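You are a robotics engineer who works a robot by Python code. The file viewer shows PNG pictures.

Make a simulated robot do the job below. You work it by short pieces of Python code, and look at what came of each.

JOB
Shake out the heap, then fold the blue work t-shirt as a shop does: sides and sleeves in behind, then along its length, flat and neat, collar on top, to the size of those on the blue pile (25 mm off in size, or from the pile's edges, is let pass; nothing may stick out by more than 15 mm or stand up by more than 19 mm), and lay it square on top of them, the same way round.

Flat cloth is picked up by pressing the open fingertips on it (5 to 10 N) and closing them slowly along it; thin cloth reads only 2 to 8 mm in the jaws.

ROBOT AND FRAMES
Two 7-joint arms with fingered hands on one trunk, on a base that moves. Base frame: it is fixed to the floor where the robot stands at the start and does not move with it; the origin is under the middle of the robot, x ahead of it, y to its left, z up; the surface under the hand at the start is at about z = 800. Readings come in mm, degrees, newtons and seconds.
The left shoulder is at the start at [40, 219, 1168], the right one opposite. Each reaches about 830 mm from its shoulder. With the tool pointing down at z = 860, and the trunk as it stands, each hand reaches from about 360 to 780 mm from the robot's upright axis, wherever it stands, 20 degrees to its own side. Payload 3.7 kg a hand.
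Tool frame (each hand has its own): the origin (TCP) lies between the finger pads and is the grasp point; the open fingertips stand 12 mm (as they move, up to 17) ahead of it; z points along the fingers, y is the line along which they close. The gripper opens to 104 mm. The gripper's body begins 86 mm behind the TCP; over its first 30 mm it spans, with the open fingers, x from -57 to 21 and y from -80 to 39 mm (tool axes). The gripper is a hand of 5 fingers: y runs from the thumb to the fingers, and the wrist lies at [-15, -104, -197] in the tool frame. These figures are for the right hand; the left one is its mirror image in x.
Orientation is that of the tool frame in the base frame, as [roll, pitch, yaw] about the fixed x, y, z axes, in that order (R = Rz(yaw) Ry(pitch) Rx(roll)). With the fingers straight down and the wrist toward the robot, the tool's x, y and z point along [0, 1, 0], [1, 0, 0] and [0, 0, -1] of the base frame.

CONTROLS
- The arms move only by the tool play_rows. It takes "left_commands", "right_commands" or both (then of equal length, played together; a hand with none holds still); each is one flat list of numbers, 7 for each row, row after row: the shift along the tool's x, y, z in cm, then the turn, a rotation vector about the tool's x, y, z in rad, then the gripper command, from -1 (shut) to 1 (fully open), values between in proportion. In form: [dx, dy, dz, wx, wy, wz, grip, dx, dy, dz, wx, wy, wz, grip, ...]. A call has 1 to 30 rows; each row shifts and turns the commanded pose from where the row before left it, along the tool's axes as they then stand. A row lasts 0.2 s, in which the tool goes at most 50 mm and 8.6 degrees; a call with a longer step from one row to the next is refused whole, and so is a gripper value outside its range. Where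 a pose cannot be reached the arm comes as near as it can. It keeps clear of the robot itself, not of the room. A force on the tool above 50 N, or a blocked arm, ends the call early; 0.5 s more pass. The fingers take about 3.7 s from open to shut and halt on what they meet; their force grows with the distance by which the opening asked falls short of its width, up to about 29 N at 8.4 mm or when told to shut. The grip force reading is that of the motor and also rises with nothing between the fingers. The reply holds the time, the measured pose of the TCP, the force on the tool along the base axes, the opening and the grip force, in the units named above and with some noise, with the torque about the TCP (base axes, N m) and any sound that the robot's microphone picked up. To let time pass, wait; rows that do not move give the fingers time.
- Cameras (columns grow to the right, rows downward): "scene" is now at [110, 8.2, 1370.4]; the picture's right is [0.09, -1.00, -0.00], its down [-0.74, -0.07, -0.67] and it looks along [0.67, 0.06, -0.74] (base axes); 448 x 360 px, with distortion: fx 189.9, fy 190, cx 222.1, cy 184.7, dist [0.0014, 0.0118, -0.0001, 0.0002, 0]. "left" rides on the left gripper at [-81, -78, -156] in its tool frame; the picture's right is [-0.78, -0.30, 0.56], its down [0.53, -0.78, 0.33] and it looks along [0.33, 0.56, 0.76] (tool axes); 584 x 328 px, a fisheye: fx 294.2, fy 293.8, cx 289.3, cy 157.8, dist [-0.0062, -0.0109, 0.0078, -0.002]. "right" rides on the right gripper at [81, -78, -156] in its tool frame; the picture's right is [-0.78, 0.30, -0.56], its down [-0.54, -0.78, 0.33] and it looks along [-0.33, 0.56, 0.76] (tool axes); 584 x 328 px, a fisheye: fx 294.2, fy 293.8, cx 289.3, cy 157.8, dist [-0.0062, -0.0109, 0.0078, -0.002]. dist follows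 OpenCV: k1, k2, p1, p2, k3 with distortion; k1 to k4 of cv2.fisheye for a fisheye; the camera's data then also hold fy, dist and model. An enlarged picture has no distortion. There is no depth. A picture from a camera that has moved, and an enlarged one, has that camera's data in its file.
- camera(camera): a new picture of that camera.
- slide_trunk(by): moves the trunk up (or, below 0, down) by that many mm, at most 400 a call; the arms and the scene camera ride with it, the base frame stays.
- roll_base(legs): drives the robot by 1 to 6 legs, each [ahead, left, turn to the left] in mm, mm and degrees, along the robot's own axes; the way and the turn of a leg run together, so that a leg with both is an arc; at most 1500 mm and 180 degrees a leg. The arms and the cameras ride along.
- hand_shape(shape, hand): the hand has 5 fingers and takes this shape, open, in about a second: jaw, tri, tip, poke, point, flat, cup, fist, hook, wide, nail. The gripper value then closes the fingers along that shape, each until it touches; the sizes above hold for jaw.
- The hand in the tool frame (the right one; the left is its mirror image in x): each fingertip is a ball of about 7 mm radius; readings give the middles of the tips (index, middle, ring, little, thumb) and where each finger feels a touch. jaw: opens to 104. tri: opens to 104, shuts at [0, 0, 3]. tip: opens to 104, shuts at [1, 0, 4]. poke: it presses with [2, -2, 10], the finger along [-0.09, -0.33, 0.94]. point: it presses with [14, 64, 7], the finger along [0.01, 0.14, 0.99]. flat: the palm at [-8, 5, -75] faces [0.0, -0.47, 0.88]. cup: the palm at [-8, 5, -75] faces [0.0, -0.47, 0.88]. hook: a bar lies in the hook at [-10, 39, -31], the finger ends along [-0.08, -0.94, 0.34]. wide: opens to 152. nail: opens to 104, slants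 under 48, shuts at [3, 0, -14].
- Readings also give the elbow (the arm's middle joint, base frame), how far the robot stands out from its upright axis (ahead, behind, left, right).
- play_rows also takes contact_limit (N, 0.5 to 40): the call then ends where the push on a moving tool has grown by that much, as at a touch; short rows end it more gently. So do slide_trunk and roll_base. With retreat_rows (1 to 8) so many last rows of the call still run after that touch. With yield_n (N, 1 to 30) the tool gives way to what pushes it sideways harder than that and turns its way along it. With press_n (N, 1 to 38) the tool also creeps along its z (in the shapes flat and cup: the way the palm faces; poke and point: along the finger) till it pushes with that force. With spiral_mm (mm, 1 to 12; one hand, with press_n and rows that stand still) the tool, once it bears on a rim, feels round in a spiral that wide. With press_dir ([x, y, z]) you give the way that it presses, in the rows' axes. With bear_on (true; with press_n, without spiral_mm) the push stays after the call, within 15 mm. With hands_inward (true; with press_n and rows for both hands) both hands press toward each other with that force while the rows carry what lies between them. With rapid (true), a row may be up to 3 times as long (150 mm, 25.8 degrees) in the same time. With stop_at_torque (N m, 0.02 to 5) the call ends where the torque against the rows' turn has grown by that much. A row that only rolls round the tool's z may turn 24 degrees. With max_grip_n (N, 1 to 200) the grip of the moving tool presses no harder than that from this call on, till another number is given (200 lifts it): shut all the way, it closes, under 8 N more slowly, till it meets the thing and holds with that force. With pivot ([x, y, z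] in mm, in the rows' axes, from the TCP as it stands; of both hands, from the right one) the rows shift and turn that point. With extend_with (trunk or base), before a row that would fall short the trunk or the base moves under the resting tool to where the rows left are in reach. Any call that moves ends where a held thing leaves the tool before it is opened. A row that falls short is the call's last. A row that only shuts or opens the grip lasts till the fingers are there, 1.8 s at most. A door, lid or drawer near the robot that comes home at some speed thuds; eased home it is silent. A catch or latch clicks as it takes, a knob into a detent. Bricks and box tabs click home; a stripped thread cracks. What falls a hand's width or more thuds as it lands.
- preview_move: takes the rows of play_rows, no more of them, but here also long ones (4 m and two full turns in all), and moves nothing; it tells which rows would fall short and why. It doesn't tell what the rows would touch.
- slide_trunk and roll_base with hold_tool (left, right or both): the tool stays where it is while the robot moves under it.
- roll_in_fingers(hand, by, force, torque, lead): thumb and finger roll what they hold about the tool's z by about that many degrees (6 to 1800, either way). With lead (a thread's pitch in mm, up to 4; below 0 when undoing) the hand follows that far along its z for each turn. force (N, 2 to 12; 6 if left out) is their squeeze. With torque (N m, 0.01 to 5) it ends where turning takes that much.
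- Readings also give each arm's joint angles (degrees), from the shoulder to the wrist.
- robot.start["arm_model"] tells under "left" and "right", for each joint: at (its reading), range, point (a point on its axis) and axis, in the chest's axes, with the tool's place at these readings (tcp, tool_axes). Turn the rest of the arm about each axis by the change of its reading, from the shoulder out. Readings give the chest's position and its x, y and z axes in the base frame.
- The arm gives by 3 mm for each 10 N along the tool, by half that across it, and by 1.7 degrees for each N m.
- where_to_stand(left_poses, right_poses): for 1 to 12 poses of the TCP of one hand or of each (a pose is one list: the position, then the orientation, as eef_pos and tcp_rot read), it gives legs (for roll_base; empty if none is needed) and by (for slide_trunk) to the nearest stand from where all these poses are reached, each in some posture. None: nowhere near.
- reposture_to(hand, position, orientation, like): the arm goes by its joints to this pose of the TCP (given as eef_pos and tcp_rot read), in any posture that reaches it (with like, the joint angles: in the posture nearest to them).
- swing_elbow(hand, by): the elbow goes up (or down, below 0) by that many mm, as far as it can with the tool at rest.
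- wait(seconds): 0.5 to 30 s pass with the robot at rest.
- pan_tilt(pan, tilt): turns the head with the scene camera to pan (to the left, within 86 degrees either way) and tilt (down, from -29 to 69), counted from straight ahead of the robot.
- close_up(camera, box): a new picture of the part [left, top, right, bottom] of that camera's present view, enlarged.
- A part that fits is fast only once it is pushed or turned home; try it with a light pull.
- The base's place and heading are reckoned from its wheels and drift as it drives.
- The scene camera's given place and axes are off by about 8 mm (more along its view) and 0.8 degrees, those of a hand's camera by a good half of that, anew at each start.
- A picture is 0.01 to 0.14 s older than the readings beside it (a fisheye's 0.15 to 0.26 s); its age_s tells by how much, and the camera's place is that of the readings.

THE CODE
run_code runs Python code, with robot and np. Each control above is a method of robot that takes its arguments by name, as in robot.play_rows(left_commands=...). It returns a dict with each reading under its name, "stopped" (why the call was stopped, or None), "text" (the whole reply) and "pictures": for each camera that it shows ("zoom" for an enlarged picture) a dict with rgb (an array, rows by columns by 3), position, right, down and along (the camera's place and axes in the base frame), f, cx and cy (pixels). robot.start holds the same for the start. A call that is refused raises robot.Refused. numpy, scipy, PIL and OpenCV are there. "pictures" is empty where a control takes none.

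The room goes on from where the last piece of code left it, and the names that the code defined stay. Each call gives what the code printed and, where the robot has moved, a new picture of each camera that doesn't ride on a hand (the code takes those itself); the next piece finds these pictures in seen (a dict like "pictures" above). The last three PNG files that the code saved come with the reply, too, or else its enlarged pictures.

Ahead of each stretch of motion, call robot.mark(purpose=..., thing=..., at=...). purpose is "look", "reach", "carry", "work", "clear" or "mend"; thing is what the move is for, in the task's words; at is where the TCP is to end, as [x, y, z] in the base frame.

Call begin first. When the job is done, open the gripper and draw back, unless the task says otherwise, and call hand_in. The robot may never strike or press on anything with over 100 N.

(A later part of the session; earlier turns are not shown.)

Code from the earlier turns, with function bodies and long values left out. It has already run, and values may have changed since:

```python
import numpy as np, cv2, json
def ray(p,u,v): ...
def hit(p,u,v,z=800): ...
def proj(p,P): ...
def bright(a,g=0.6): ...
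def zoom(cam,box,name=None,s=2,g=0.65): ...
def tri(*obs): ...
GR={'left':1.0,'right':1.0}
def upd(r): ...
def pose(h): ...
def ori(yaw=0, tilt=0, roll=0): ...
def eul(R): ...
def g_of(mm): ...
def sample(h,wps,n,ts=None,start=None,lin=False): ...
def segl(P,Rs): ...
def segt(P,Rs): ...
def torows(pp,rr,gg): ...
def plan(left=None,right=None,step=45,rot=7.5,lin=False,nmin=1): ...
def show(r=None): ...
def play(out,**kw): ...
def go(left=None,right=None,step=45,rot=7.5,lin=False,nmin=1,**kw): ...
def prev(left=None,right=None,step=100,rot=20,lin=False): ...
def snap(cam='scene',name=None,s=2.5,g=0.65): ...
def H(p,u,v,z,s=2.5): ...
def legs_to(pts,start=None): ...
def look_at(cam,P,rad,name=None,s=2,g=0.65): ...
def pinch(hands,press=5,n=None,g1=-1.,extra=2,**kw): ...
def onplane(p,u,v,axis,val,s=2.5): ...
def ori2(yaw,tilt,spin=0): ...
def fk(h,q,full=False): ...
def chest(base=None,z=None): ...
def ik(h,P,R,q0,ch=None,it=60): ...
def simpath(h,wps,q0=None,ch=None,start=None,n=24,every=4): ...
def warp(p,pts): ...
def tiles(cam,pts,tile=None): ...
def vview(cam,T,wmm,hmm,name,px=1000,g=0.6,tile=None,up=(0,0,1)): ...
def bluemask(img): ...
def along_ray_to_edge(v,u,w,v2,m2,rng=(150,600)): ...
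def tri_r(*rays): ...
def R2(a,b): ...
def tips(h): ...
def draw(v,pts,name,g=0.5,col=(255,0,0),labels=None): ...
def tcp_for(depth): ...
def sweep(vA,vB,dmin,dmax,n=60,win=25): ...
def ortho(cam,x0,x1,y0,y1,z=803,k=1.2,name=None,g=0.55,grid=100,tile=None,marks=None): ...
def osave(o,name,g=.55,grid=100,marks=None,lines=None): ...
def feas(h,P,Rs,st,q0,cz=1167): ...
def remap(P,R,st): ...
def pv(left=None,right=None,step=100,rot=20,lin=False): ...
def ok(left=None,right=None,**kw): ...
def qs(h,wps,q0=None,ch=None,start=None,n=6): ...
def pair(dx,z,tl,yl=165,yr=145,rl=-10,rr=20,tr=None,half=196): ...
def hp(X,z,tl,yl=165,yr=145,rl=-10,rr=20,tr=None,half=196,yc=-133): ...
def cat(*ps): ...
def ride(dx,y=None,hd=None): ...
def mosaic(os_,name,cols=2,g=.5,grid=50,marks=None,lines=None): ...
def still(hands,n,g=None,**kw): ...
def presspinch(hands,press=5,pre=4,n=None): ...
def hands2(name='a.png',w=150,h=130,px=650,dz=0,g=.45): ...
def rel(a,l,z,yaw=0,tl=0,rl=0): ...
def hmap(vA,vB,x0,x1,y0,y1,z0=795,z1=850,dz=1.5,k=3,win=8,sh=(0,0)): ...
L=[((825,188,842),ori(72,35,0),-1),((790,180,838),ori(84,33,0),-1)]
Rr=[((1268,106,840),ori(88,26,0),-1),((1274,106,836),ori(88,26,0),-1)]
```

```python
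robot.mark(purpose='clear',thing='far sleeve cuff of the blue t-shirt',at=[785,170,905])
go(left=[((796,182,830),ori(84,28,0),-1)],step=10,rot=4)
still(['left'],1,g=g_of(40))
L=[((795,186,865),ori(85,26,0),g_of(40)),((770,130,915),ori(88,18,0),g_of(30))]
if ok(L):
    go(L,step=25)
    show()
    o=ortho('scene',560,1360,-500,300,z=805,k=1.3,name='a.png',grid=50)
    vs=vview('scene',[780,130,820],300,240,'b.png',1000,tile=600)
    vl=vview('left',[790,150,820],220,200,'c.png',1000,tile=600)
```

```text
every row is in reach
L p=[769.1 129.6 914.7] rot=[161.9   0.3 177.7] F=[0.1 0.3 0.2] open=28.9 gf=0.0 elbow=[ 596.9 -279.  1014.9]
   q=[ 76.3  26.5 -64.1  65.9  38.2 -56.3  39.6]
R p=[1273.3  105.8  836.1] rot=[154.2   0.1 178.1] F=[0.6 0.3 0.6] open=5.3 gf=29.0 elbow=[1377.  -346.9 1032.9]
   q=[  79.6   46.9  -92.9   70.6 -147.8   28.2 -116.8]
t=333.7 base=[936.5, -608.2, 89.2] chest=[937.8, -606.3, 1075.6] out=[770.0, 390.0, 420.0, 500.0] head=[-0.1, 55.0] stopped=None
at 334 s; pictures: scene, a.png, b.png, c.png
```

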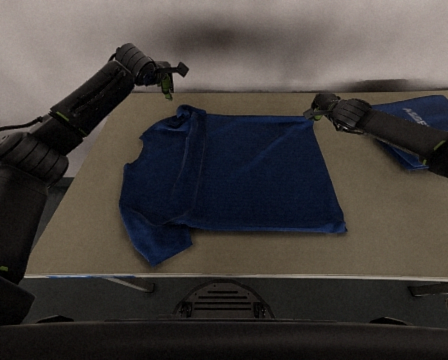

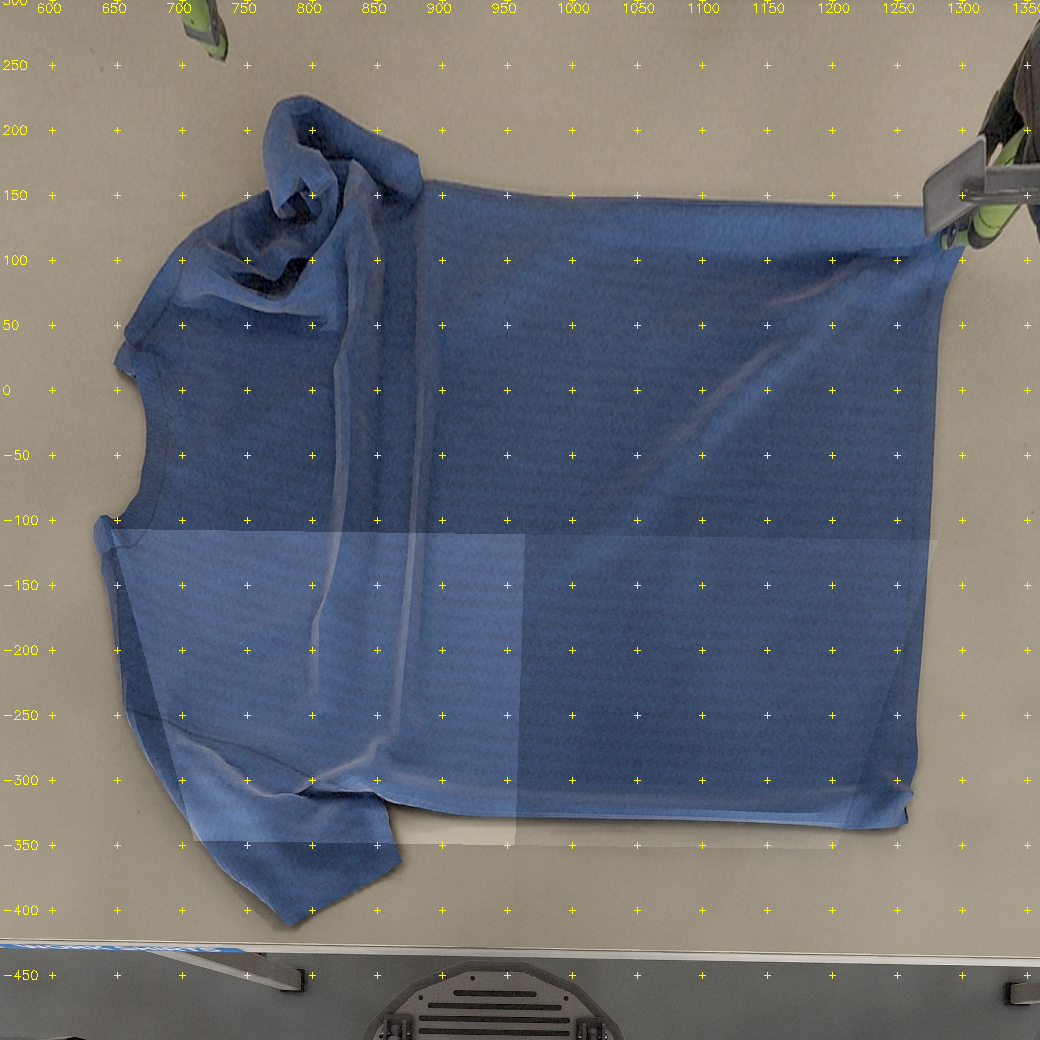

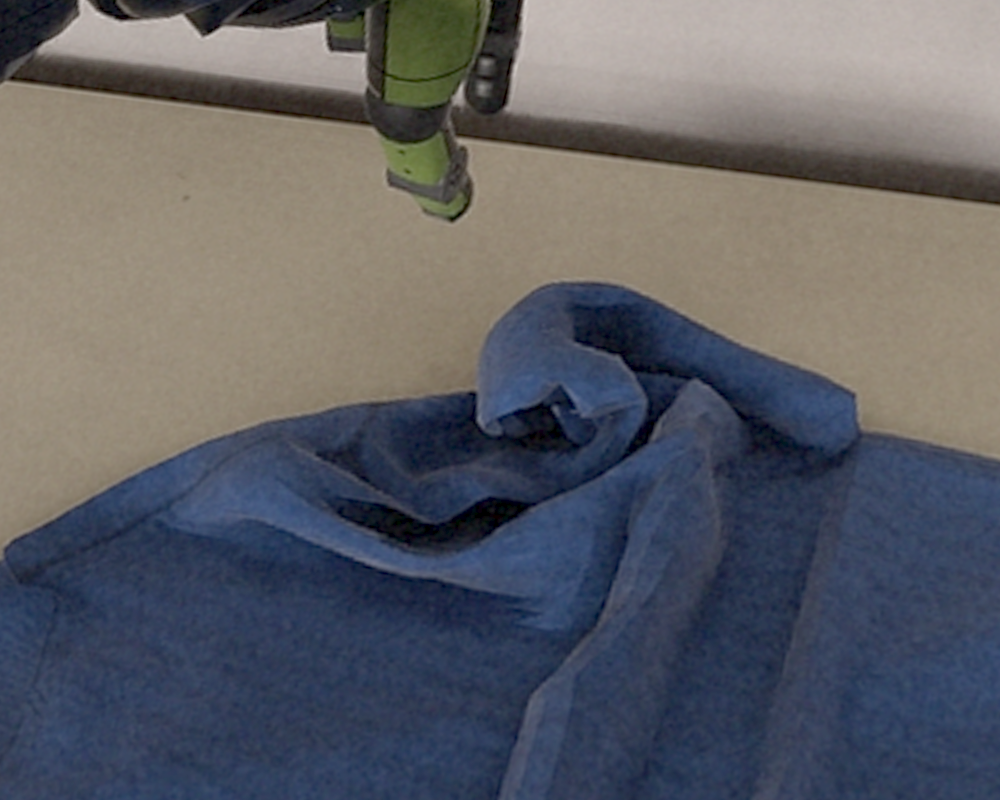

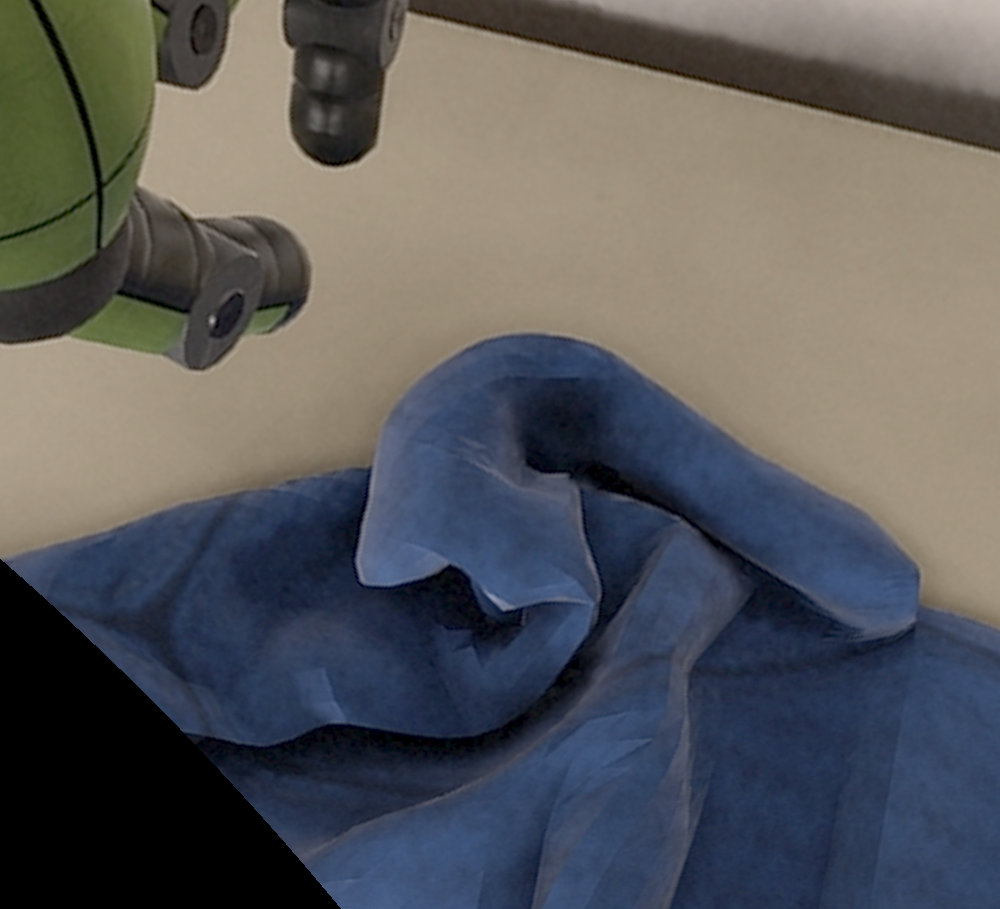

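```python
for n,a,b in [('A',(362,582),(490,435)),('A2',(445,565),(553,388)),('B',(505,608),(582,418)),('C',(590,600),(645,402)),('D',(575,478),(620,358)),('arch',(540,335),(585,283)),('ua',(870,638),(830,452)),('ua2',(918,570),(855,395)),('ridge',(685,522),(697,380)),('fold',(262,745),(440,524))]:
    X,e=tri((vl,*a),(vs,*b));print(n,X.round(),e)
vl2=vview('left',[790,150,830],110,100,'a.png',1000,tile=600)
vs2=vview('scene',[790,150,830],130,110,'b.png',1000,tile=600)
print(vl['position'],vs['position'])
```

```text
A [779. 108. 823.] [3.3, 3.3]
A2 [798. 107. 843.] [3.1, 3.1]
B [808. 108. 833.] [1.6, 1.6]
C [824. 113. 838.] [2.7, 2.7]
D [812. 141. 833.] [2.2, 2.2]
arch [795. 168. 841.] [2.4, 2.4]
ua [877. 140. 810.] [1.5, 1.5]
ua2 [882. 151. 824.] [1.8, 1.8]
ridge [835. 143. 828.] [2.1, 2.1]
fold [774.  73. 816.] [3.3, 3.3]
[ 844.4    3.8 1038.9] [ 939.  -507.7 1267.1]
at 334 s; pictures: a.png, b.png
```

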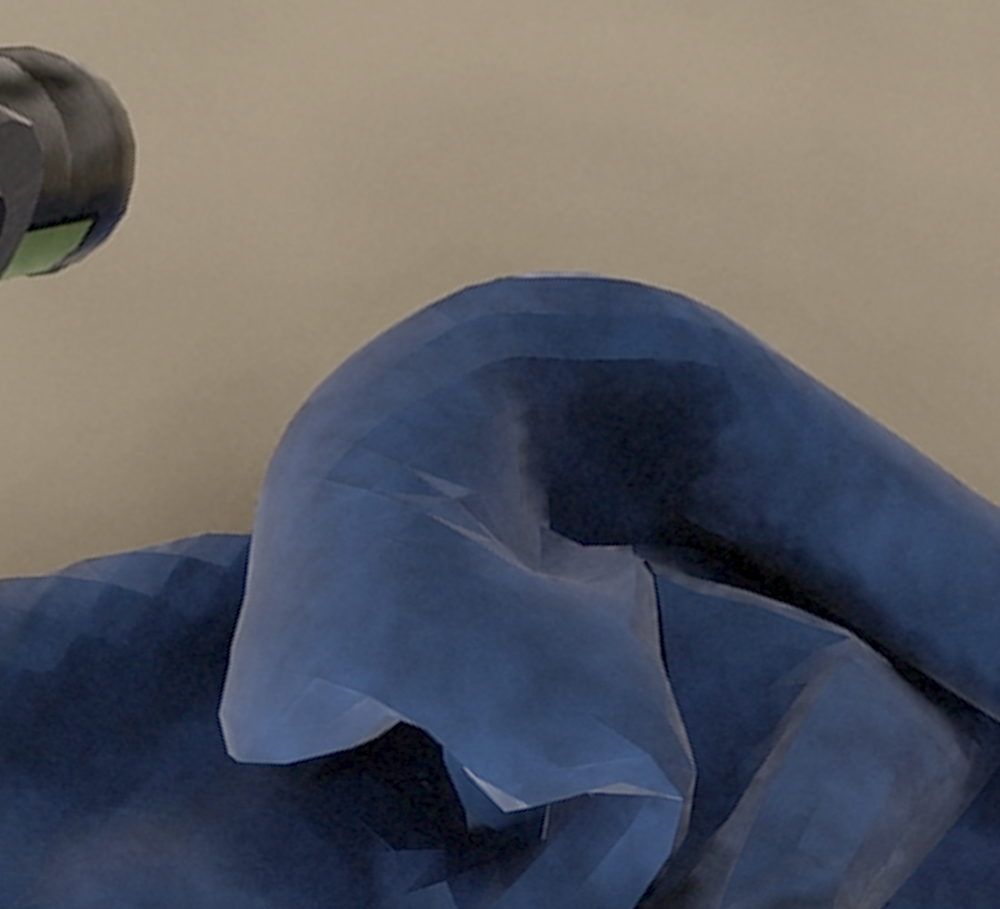

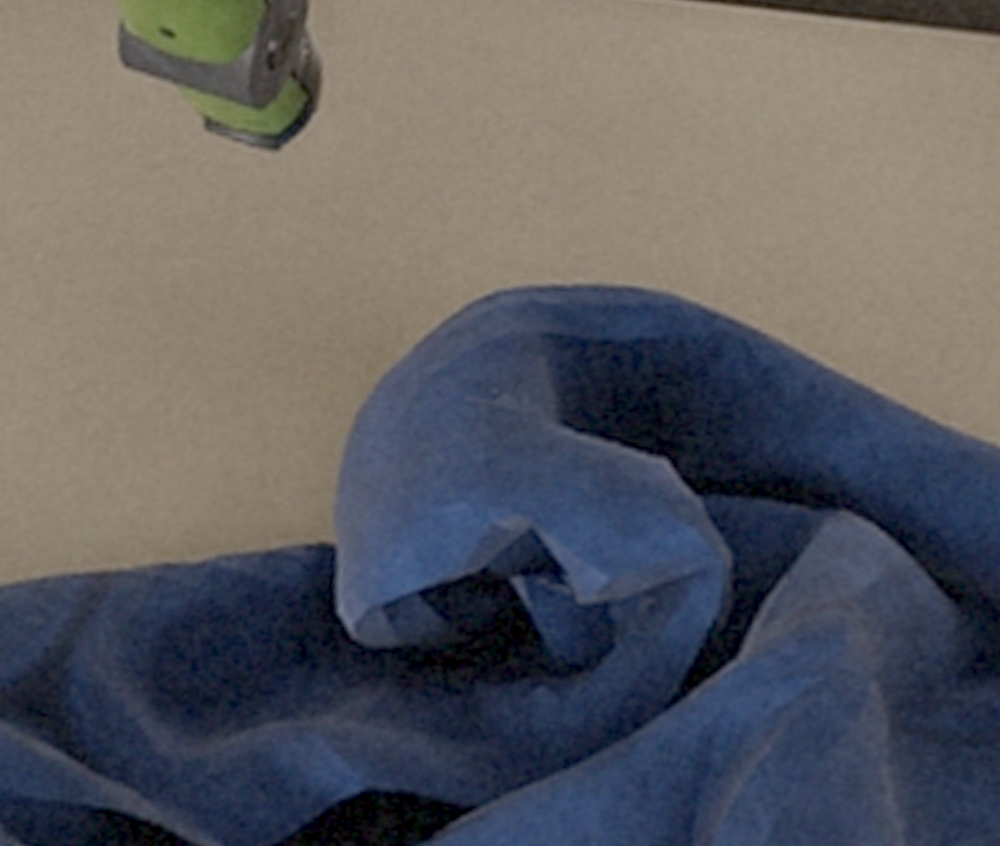

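```python
vl3=vview('left',[780,110,820],150,140,None,1000,tile=600)
vs3=vview('scene',[780,110,820],170,130,None,1000,tile=600)
res=[]
for sx in(-6,-4,-2,0,2,4,6):
    xs,ys,Z,b=hmap(vl3,vs3,740,840,40,170,k=2,dz=2,sh=(sx,0),z1=855);res.append((round(float(b.mean()),3),sx))
print(sorted(res)[::-1][:5])
sx=sorted(res)[-1][1]
xs,ys,Z,b=hmap(vl3,vs3,730,850,40,190,k=2,dz=1,sh=(sx,0),z1=855,win=7)
print('     ',' '.join(f'{x:4.0f}' for x in xs[::16]))
for j in range(0,len(ys),12): print(f'{ys[j]:5.0f}',' '.join(f'{Z[j,i]:4.0f}' if b[j,i]>.55 else '   .' for i in range(0,len(xs),16)))
for n,a,b_ in [('A',(232,758),(355,640)),('A2',(400,718),(525,522)),('B',(508,808),(582,602)),('C',(682,800),(712,570)),('D',(635,547),(665,460))]:
    X,e=tri((vl2,*a),(vs2,*b_));print(n,X.round(),e)
```

```text
[(0.542, 6), (0.535, 4), (0.467, 2), (0.427, 0), (0.401, -2)]
       730  738  746  754  762  770  778  786  794  802  810  818  826  834  842
  190    .    .    .    .    .    .    .  854  823  852    .    .    .    .    .
  184    .    .    .    .    .    .    .  854  823  839    .    .    .    .    .
  178  795    .    .    .    .    .    .  841  841  840  838    .    .    .  795
  172  797    .    .    .    .    .  843  842  841  840  838    .    .  795  795
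  166  799    .    .    .    .  843  844  843  842  840  838  835    .  798  798
  160  804    .    .  811    .  844  845  843  839  839  838    .    .    .    .
  154  807    .  809  814  816  845  845  829  840    .    .  827  827    .    .
  148    .  808  810  820  837  843  845  831    .    .    .  827  828    .    .
  142  795  812  815  815  839  842  845    .    .  838    .  827  828  828    .
  136  816  816  817  817  816  817    .    .    .  838    .    .  828  827    .
  130  820  820  819    .  817  818    .    .    .  838  835    .  831    .  817
  124  822  821  820    .  818  819    .    .    .  804  837  833  834  833  795
  118  823  822  821  816  820  820  821    .    .  804  805    .  835  835  805
  112  823  822    .    .  821  821  821  836  822  842  806  807  809  836  808
  106  824  824  815  813  811  822  821  836  821  841  836  837  837    .    .
  100    .    .  816  814  813    .    .  835  819  824    .  836  838  841    .
   94    .  801    .  815    .    .  819  819    .    .    .  836  837  837    .
   88  802  801  821    .    .  818  820  821    .    .  832  835  837    .    .
   82  825  824  821    .  817  817  820  821    .    .  832  834  836    .    .
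   76  825  824    .  821    .  815  818  821    .    .    .  833  836    .    .
   70    .    .  795  821    .    .    .    .  851    .  849  834  836    .    .
   64    .    .    .  822  822    .  804  806  851  833  835    .    .    .    .
   58  820    .    .    .    .  802  804  806    .    .  800    .    .    .    .
   52    .    .    .    .    .    .  805  807  852    .    .    .    .    .    .
   46  822  824    .    .    .    .    .    .  852    .    .    .    .    .    .
A [779. 108. 824.] [2.4, 2.4]
A2 [799. 107. 845.] [3.5, 3.5]
B [808. 108. 833.] [1.7, 1.7]
C [824. 113. 837.] [1.3, 1.3]
D [811. 142. 833.] [2.6, 2.6]
at 334 s; pictures: 1239_zoom.png, 1242_zoom.png
```

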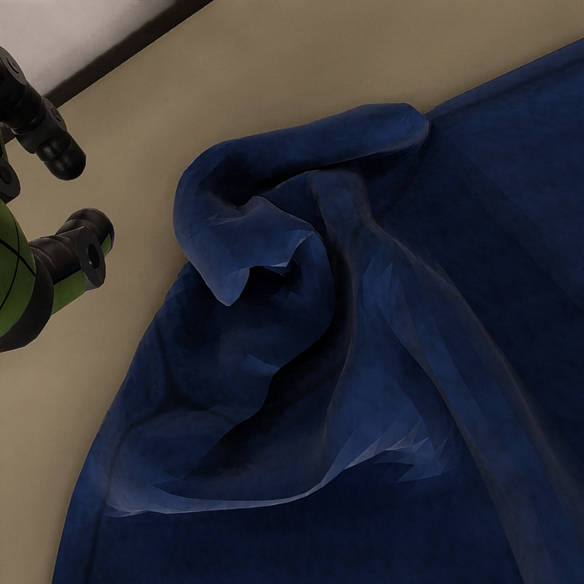

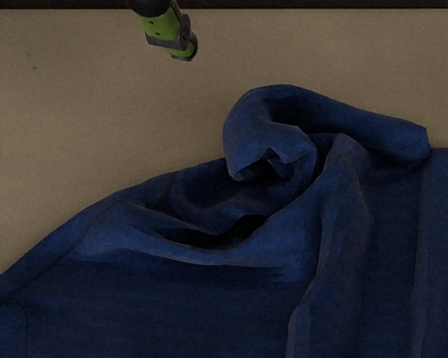

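```python
P=np.array([780,128,827.])
for yaw,tl,rl in [(150,0,-30),(150,0,30),(150,5,-35),(140,10,-30),(160,0,-35)]:
    R=ori(yaw,tl,rl);wr=P+R.apply([15,-104,-197])
    L=[((775,128,890),ori((88+yaw)/2+15,10,rl*.7),g_of(36)),(P+[0,0,25],R,g_of(36)),(P,R,g_of(36))]
    print(yaw,tl,rl,wr.round(),qs('left',L)[-1],pv(L)[1][:150])
```

```text
150 0 -30 [814. -21. 990.] [67, 13, -56, 54, 15, -74, 106] e0 elb[670, -274, 963] every row is in reach
150 0 30 [ 913.  150. 1005.] [84, -13, -73, 3, 23, -93, 65] e104 elb[814, -265, 1050] left hand would fall short: row 3, 4, 5 (row 3: the arm is stretched; short by 7.0 mm and 9.0 degrees; no clear posture reaches the last pose from her
150 5 -35 [825. -36. 972.] [64, 13, -57, 59, 7, -74, 114] e0 elb[665, -281, 948] every row is in reach
140 10 -30 [820. -37. 972.] [65, 15, -60, 60, 9, -72, 106] e0 elb[657, -281, 953] every row is in reach
160 0 -35 [835. -25. 980.] [65, 10, -55, 54, 7, -78, 119] e0 elb[683, -275, 955] every row is in reach
at 334 s; pictures: scene
```

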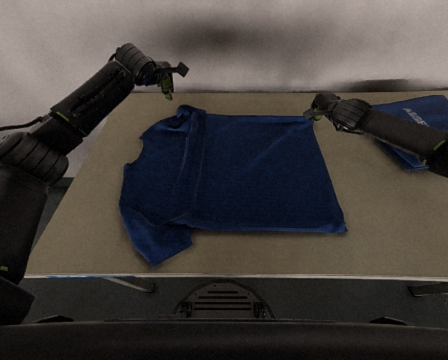

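```python
R=ori(155,0,-26);P=np.array([779,128,827.])
L=[((774,128,895),ori(130,8,-16),g_of(38)),(P+[-2,0,30],R,g_of(38)),(P,R,g_of(38))]
print(qs('left',L))
if ok(L):
    robot.mark(purpose='mend',thing='top corner of the far cuff',at=P.tolist())
    go(L,step=16)
    show();print(tips('left').round())
    vl=vview('left',P,140,120,'a.png',900,tile=600);vs=vview('scene',P,200,150,'b.png',900,tile=600)
```

```text
['[76, 14, -60, 54, 23, -77, 81] e0 elb[661, -261, 1011]', '[73, 9, -58, 48, 17, -81, 106] e0 elb[689, -262, 992]', '[70, 8, -58, 46, 16, -78, 108] e0 elb[693, -265, 980]']
every row is in reach
L p=[778.9 128.3 827.3] rot=[ 179.5   25.7 -115.1] F=[0.3 0.6 0.3] open=35.0 gf=0.0 elbow=[ 688.  -264.   982.9]
   q=[ 71.1   9.3 -60.8  47.7  17.4 -78.7 108.9]
R p=[1273.8  105.9  835.7] rot=[154.2   0.1 178.1] F=[0.4 0.2 0.7] open=5.3 gf=29.1 elbow=[1377.1 -345.9 1036.9]
   q=[  80.7   46.8  -94.8   70.6 -148.1   27.8 -115.3]
t=341.3 base=[936.5, -608.2, 89.2] chest=[938.6, -606.1, 1075.8] out=[760.0, 390.0, 330.0, 500.0] head=[-0.1, 55.0] stopped=None
[[756. 142. 825.]
 [771. 101. 866.]
 [766.  83. 866.]
 [761.  71. 867.]
 [804. 117. 823.]]
at 341 s; pictures: scene, a.png, b.png
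```

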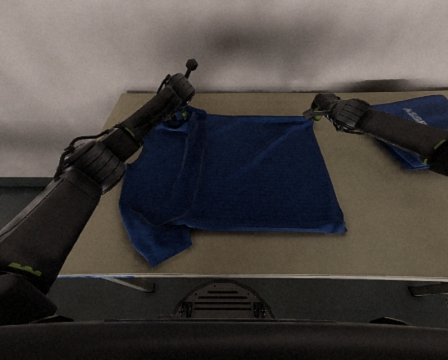

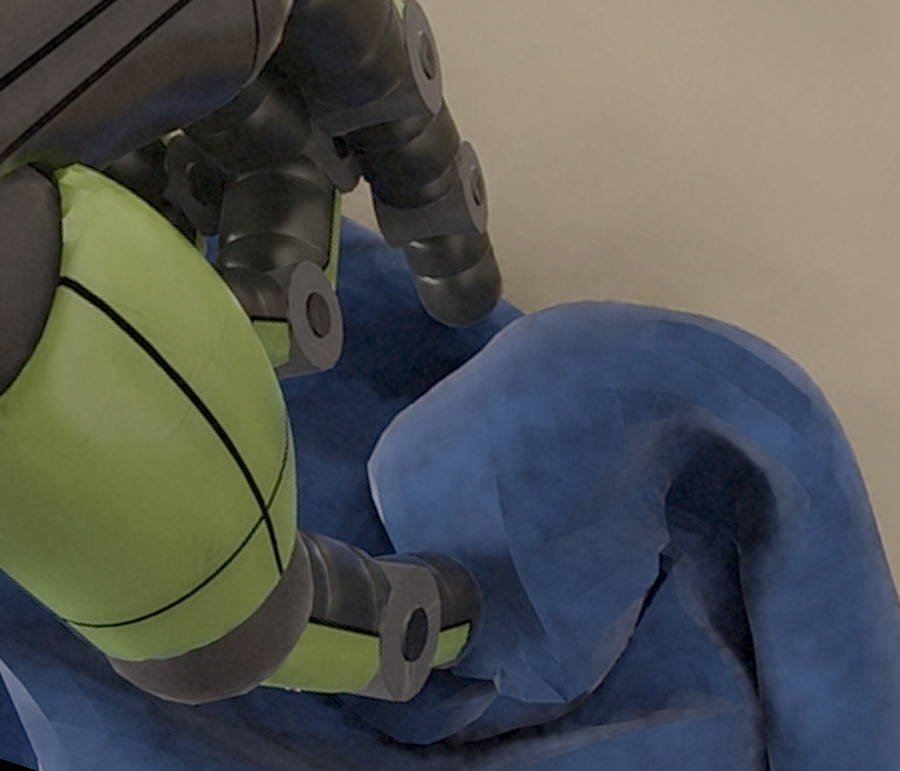

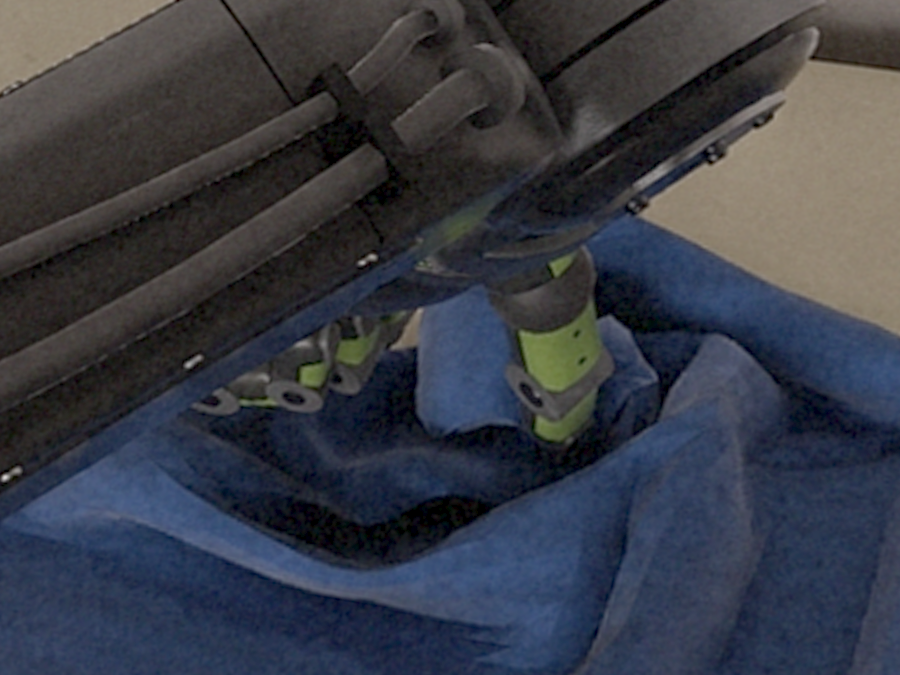

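```python
gs=list(np.linspace(GR['left'],-1,8)[1:])+[-1,-1]
r=upd(robot.play_rows(left_commands=[float(x) for g in gs for x in(0,0,0,0,0,0,g)]));GR['left']=-1.
show()
vl=vview('left',P,140,120,'a.png',900,tile=600);vs=vview('scene',P,200,150,'b.png',900,tile=600)
```

```text
L p=[779.1 128.  827.4] rot=[ 179.5   25.7 -115.1] F=[0.2 0.5 0.2] open=7.8 gf=29.3 elbow=[ 688.  -264.   982.9]
   q=[ 71.    9.4 -60.8  47.9  17.3 -78.8 108.9]
R p=[1273.8  105.9  835.7] rot=[154.2   0.1 178.1] F=[0.5 0.6 0.8] open=5.3 gf=28.8 elbow=[1377.1 -345.9 1036.9]
   q=[  80.7   46.8  -94.8   70.6 -148.1   27.8 -115.3]
t=344.0 base=[936.5, -608.2, 89.2] chest=[938.7, -606.0, 1075.8] out=[750.0, 390.0, 330.0, 500.0] head=[-0.1, 55.0] stopped=None
at 344 s; pictures: scene, a.png, b.png
```

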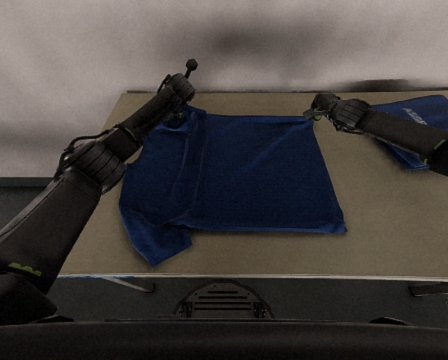

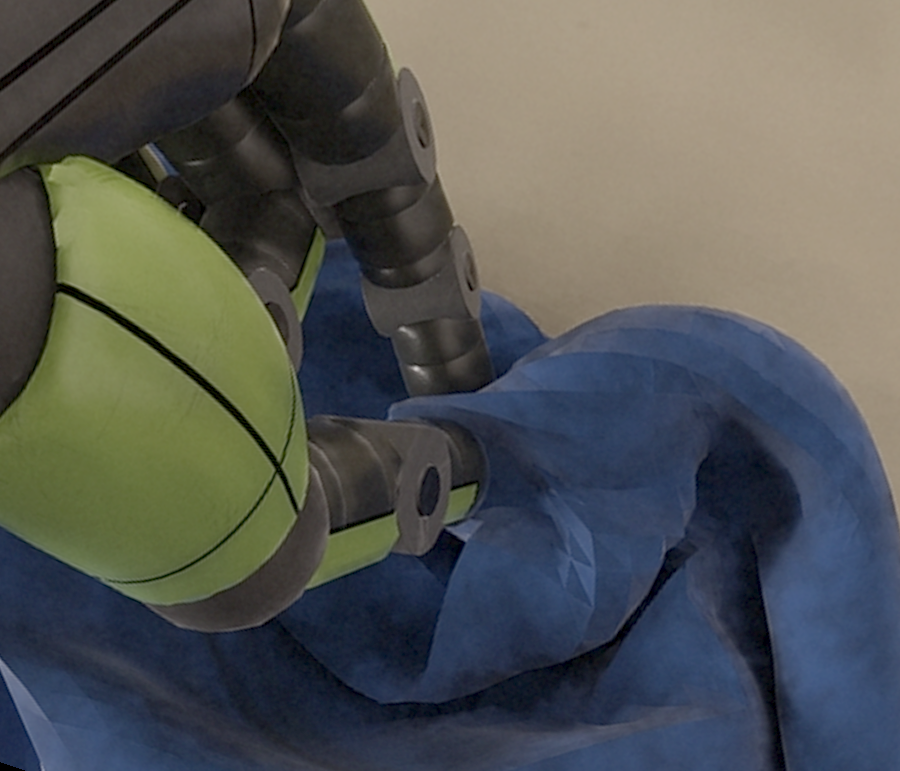

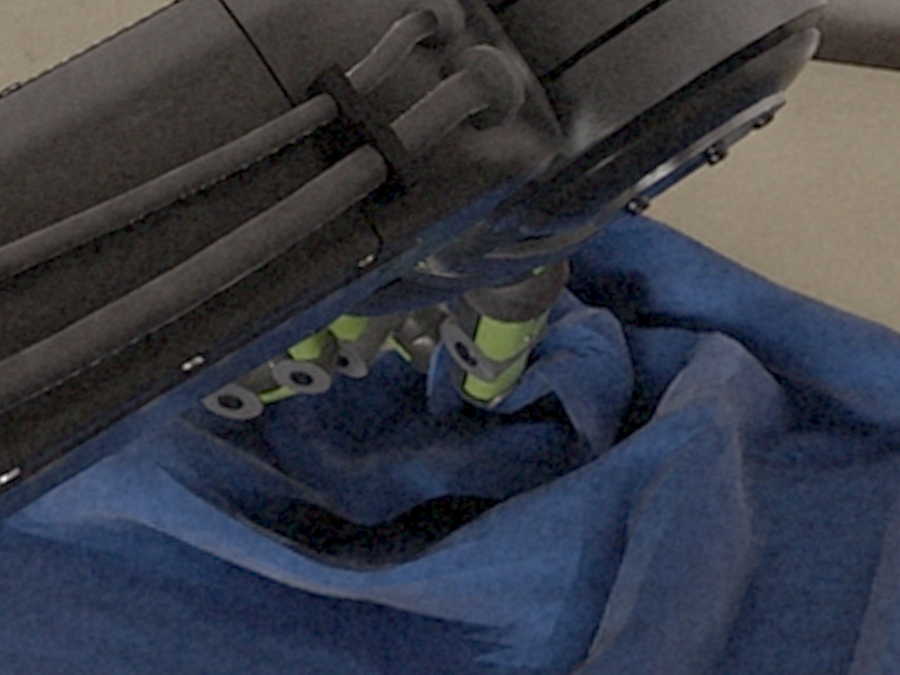

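```python
L=[((778,138,870),ori(140,6,-20),-1),((790,175,925),ori(105,24,-8),-1),((802,212,930),ori(80,34,0),-1)]
print(qs('left',L))
if ok(L):
    robot.mark(purpose='mend',thing='far sleeve of the blue t-shirt',at=[802,212,930])
    go(L,step=16,rot=6)
    show()
    o=ortho('scene',560,1360,-500,300,z=805,k=1.3,name='a.png',grid=50)
    vs=vview('scene',[790,130,860],380,300,'b.png',1000,tile=600)
    snap('left','c.png',s=1.8)
```

```text
['[76, 10, -62, 47, 21, -76, 92] e0 elb[685, -258, 1009]', '[79, 15, -68, 50, 23, -55, 65] e0 elb[661, -258, 1027]', '[80, 15, -72, 38, 43, -24, 31] e0 elb[661, -258, 1031]']
every row is in reach
L p=[801.7 213.2 930. ] rot=[145.9   0.3 170. ] F=[ 0.2  0.4 -0.2] open=7.6 gf=28.9 elbow=[ 655.9 -259.1 1025.9]
   q=[ 79.4  15.4 -69.   39.9  41.  -25.3  30.5]
R p=[1273.6  106.   835.7] rot=[154.2   0.1 178.1] F=[0.7 0.2 0.8] open=5.3 gf=29.0 elbow=[1377.1 -345.9 1036.9]
   q=[  80.7   46.8  -94.8   70.7 -148.1   27.8 -115.3]
t=347.9 base=[936.5, -608.2, 89.2] chest=[938.4, -605.9, 1075.8] out=[840.0, 390.0, 360.0, 500.0] head=[-0.1, 55.0] stopped=None
at 348 s; pictures: scene, a.png, b.png, c.png
```

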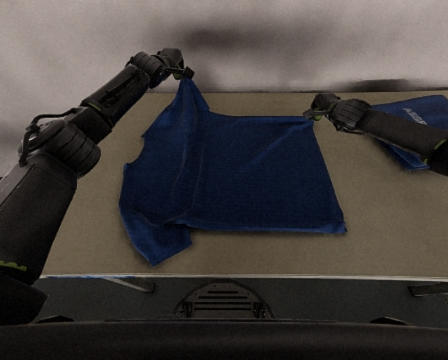

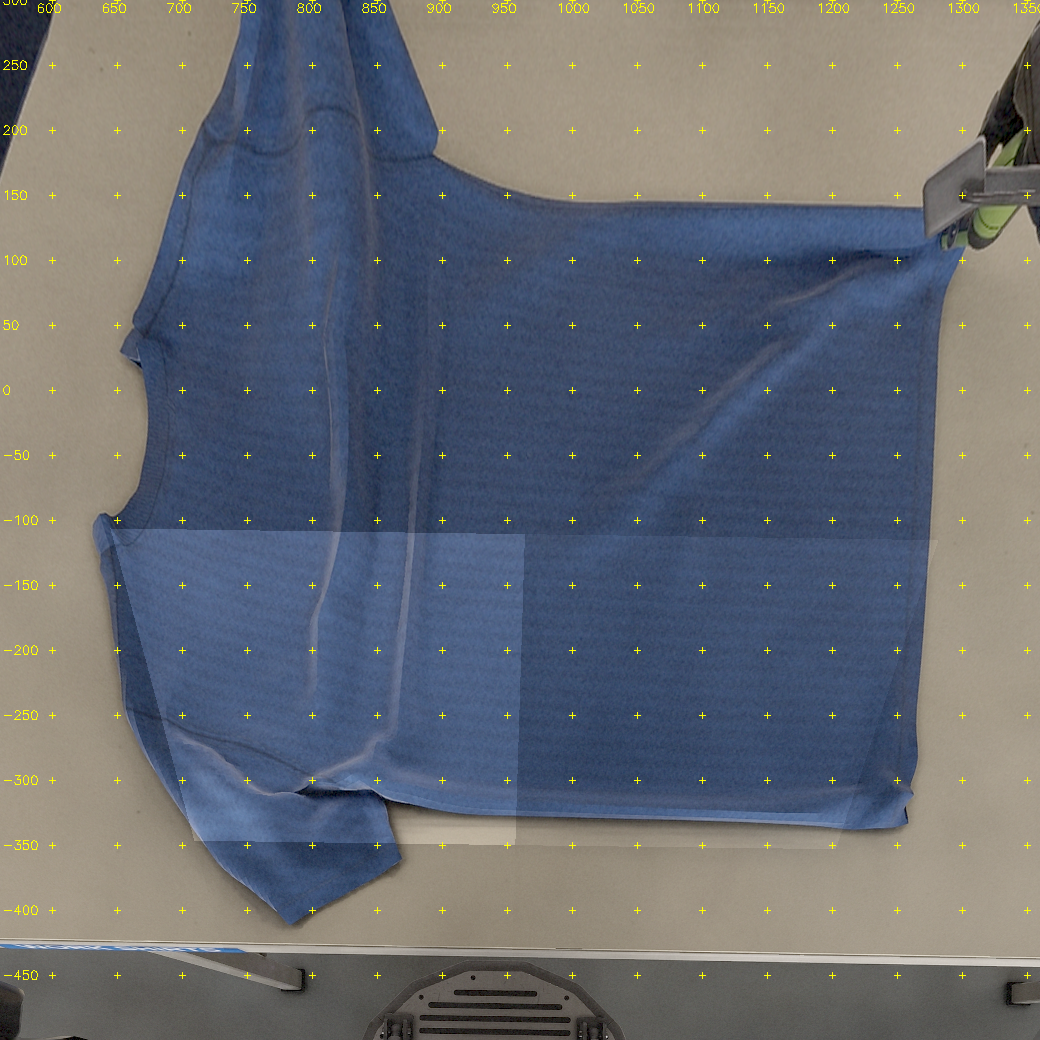

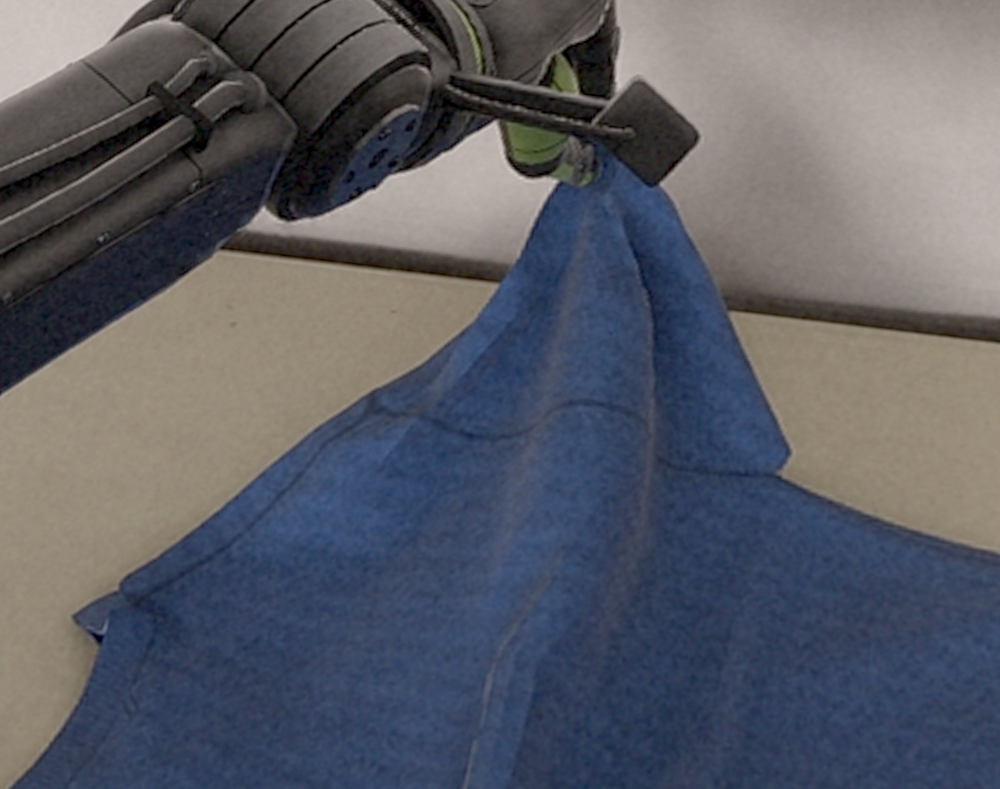

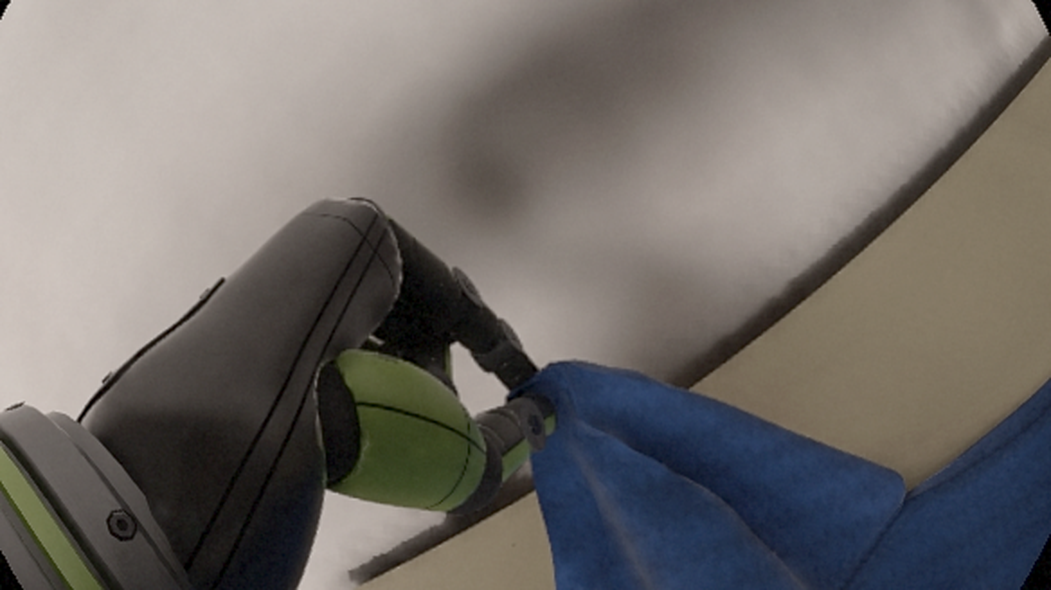

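```python
L=[((804,150,980),ori(85,33,0),-1),((805,68,997),ori(92,32,0),-1),((805,-20,972),ori(100,34,0),-1),((804,-83,915),ori(106,37,0),-1),((803,-115,858),ori(110,40,0),-1)]
Rr=[((1273,75,870),ori(88,28,0),-1),((1271,35,882),ori(88,30,0),-1),((1269,0,872),ori(87,34,0),-1),((1267,-22,855),ori(86,37,0),-1),((1266,-34,838),ori(85,40,0),-1)]
print(*qs('left',L),sep='\n');print(*qs('right',Rr),sep='\n')
if ok(L,Rr):
    robot.mark(purpose='work',thing='far side and sleeve of the blue t-shirt',at=[803,-115,858])
    go(L,Rr,step=22,rot=5)
    show()
    o=ortho('scene',560,1360,-500,300,z=812,k=1.3,name='a.png',grid=50)
    snap('left','b.png',s=1.8);snap('right','c.png',s=1.8)
```

```text
[79, 25, -66, 69, 27, -48, 49] e0 elb[604, -275, 1026]
[77, 32, -65, 93, 20, -70, 61] e0 elb[571, -291, 1021]
[71, 35, -68, 114, 10, -91, 73] e0 elb[556, -306, 998]
[63, 35, -75, 125, -5, -105, 82] e0 elb[559, -319, 959]
[56, 33, -84, 125, -18, -110, 89] e0 elb[567, -333, 925]
[82, 54, -93, 83, -152, 33, -112] e0 elb[1404, -372, 1046]
[80, 61, -90, 95, -159, 38, -107] e0 elb[1426, -405, 1046]
[30, 50, -26, 105, -164, 48, -137] e0 elb[1395, -454, 901]
[15, 22, 4, 109, -164, 51, -172] e1 elb[1281, -476, 799]
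[10, 22, 5, 110, -164, 44, -172] e3 elb[1279, -503, 790]
right hand would fall short: row 4, 5 (row 4: joint 5, 7 at its end (1 is at the shoulder); short by 10.0 mm and 1.0 degrees
at 348 s; pictures: scene
```

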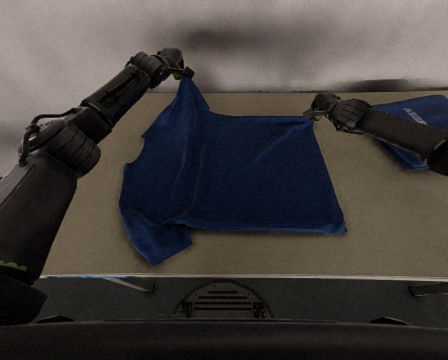

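```python
for yaw,tl,rl in [(88,25,0),(88,30,0),(75,30,0),(100,30,0),(100,38,0),(88,35,-15),(88,35,15),(110,38,0),(100,36,-15)]:
    Rr=[((1273,75,870),ori(88,26,0),-1),((1271,35,882),ori((88+yaw)/2,26,rl/3),-1),((1267,-22,855),ori(yaw,tl-2,rl),-1),((1265,-50,830),ori(yaw,tl,rl),-1)]
    print(yaw,tl,rl,qs('right',Rr)[-1],pv(None,Rr)[1][:100])
for yaw,tl,rl in [(110,35,0),(100,40,0),(95,40,0),(90,42,0),(100,35,0)]:
    L=[((804,150,980),ori(85,33,0),-1),((805,68,997),ori(90,32,0),-1),((804,-83,915),ori(yaw-3,tl-3,rl),-1),((803,-145,835),ori(yaw,tl,rl),-1)]
    print(yaw,tl,rl,qs('left',L)[-1],pv(L)[1][:100])
```

```text
88 25 0 [65, 69, -81, 111, -164, 44, -105] e0 elb[1449, -456, 1023] every row is in reach
88 30 0 [16, 49, -18, 112, -164, 49, -140] e0 elb[1396, -497, 879] every row is in reach
75 30 0 [116, 48, -147, 113, -164, 60, -59] e7 elb[1389, -369, 1158] right hand would fall short: row 2 (row 2: joint 5 at its end (1 is at the shoulder); short by 57.0 
100 30 0 [50, 72, -66, 108, -164, 26, -115] e0 elb[1455, -483, 1008] every row is in reach
100 38 0 [14, 61, -25, 108, -164, 23, -133] e0 elb[1432, -517, 924] every row is in reach
88 35 -15 [11, 34, -3, 113, -164, 50, -172] e6 elb[1334, -506, 820] right hand would fall short: row 2 (row 2: joint 5 at its end (1 is at the shoulder); short by 67.0 
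88 35 15 [10, 52, -15, 110, -164, 35, -125] e0 elb[1404, -521, 882] every row is in reach
110 38 0 [32, 71, -49, 102, -164, 6, -124] e0 elb[1455, -502, 985] every row is in reach
100 36 -15 [12, 53, -18, 111, -164, 34, -156] e0 elb[1407, -515, 886] every row is in reach
110 35 0 [54, 33, -85, 128, -16, -113, 91] e0 elb[564, -341, 916] every row is in reach
100 40 0 [49, 40, -84, 132, -25, -100, 88] e0 elb[532, -372, 910] every row is in reach
95 40 0 [46, 44, -82, 133, -25, -92, 87] e0 elb[515, -388, 912] every row is in reach
90 42 0 [43, 48, -80, 134, -29, -83, 86] e0 elb[499, -407, 912] every row is in reach
100 35 0 [51, 41, -82, 133, -17, -100, 87] e0 elb[531, -366, 919] every row is in reach
at 348 s; pictures: scene
```

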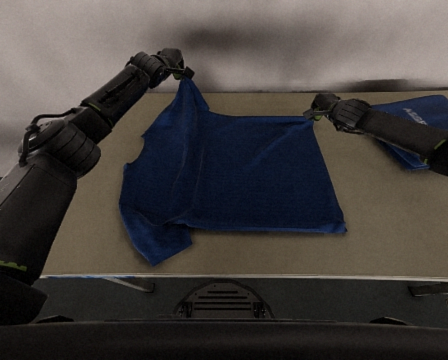

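```python
L=[((804,150,980),ori(84,33,0),-1),((805,68,997),ori(90,32,0),-1),((805,-20,972),ori(95,33,0),-1),((804,-83,915),ori(99,35,0),-1),((803,-115,860),ori(102,37,0),-1)]
Rr=[((1273,75,870),ori(92,26,0),-1),((1271,35,882),ori(96,26,0),-1),((1269,0,872),ori(100,28,0),-1),((1267,-22,855),ori(103,29,0),-1),((1266,-34,838),ori(105,31,0),-1)]
print(qs('left',L)[-1]);print(qs('right',Rr)[-1])
if ok(L,Rr):
    robot.mark(purpose='work',thing='far side and sleeve of the blue t-shirt',at=[803,-115,860])
    go(L,Rr,step=22,rot=5)
    show()
    o=ortho('scene',560,1360,-500,300,z=812,k=1.3,name='a.png',grid=50)
    snap('left','b.png',s=1.8);snap('right','c.png',s=1.8)
```

```text
[55, 39, -80, 129, -14, -100, 86] e0 elb[540, -349, 931]
[69, 72, -88, 102, -164, 16, -111] e0 elb[1455, -467, 1036]
every row is in reach
L p=[ 801.6 -115.7  859.2] rot=[ 143.2    0.  -167.8] F=[-0.4  0.2  0. ] open=7.4 gf=28.4 elbow=[ 537.1 -344.   940.8]
   q=[  58.1   39.1  -83.3  129.4  -12.2 -101.4   88.5]
R p=[1265.6  -34.4  838.2] rot=[ 149.     0.1 -165.2] F=[0.7 0.3 0.6] open=5.3 gf=29.1 elbow=[1454.9 -469.8 1032.1]
   q=[  66.9   72.5  -84.5  102.8 -162.4   16.7 -113.4]
t=353.3 base=[936.5, -608.2, 89.2] chest=[938.3, -607.6, 1074.7] out=[600.0, 390.0, 470.0, 580.0] head=[-0.1, 55.0] stopped=None
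at 353 s; pictures: scene, a.png, b.png, c.png
```

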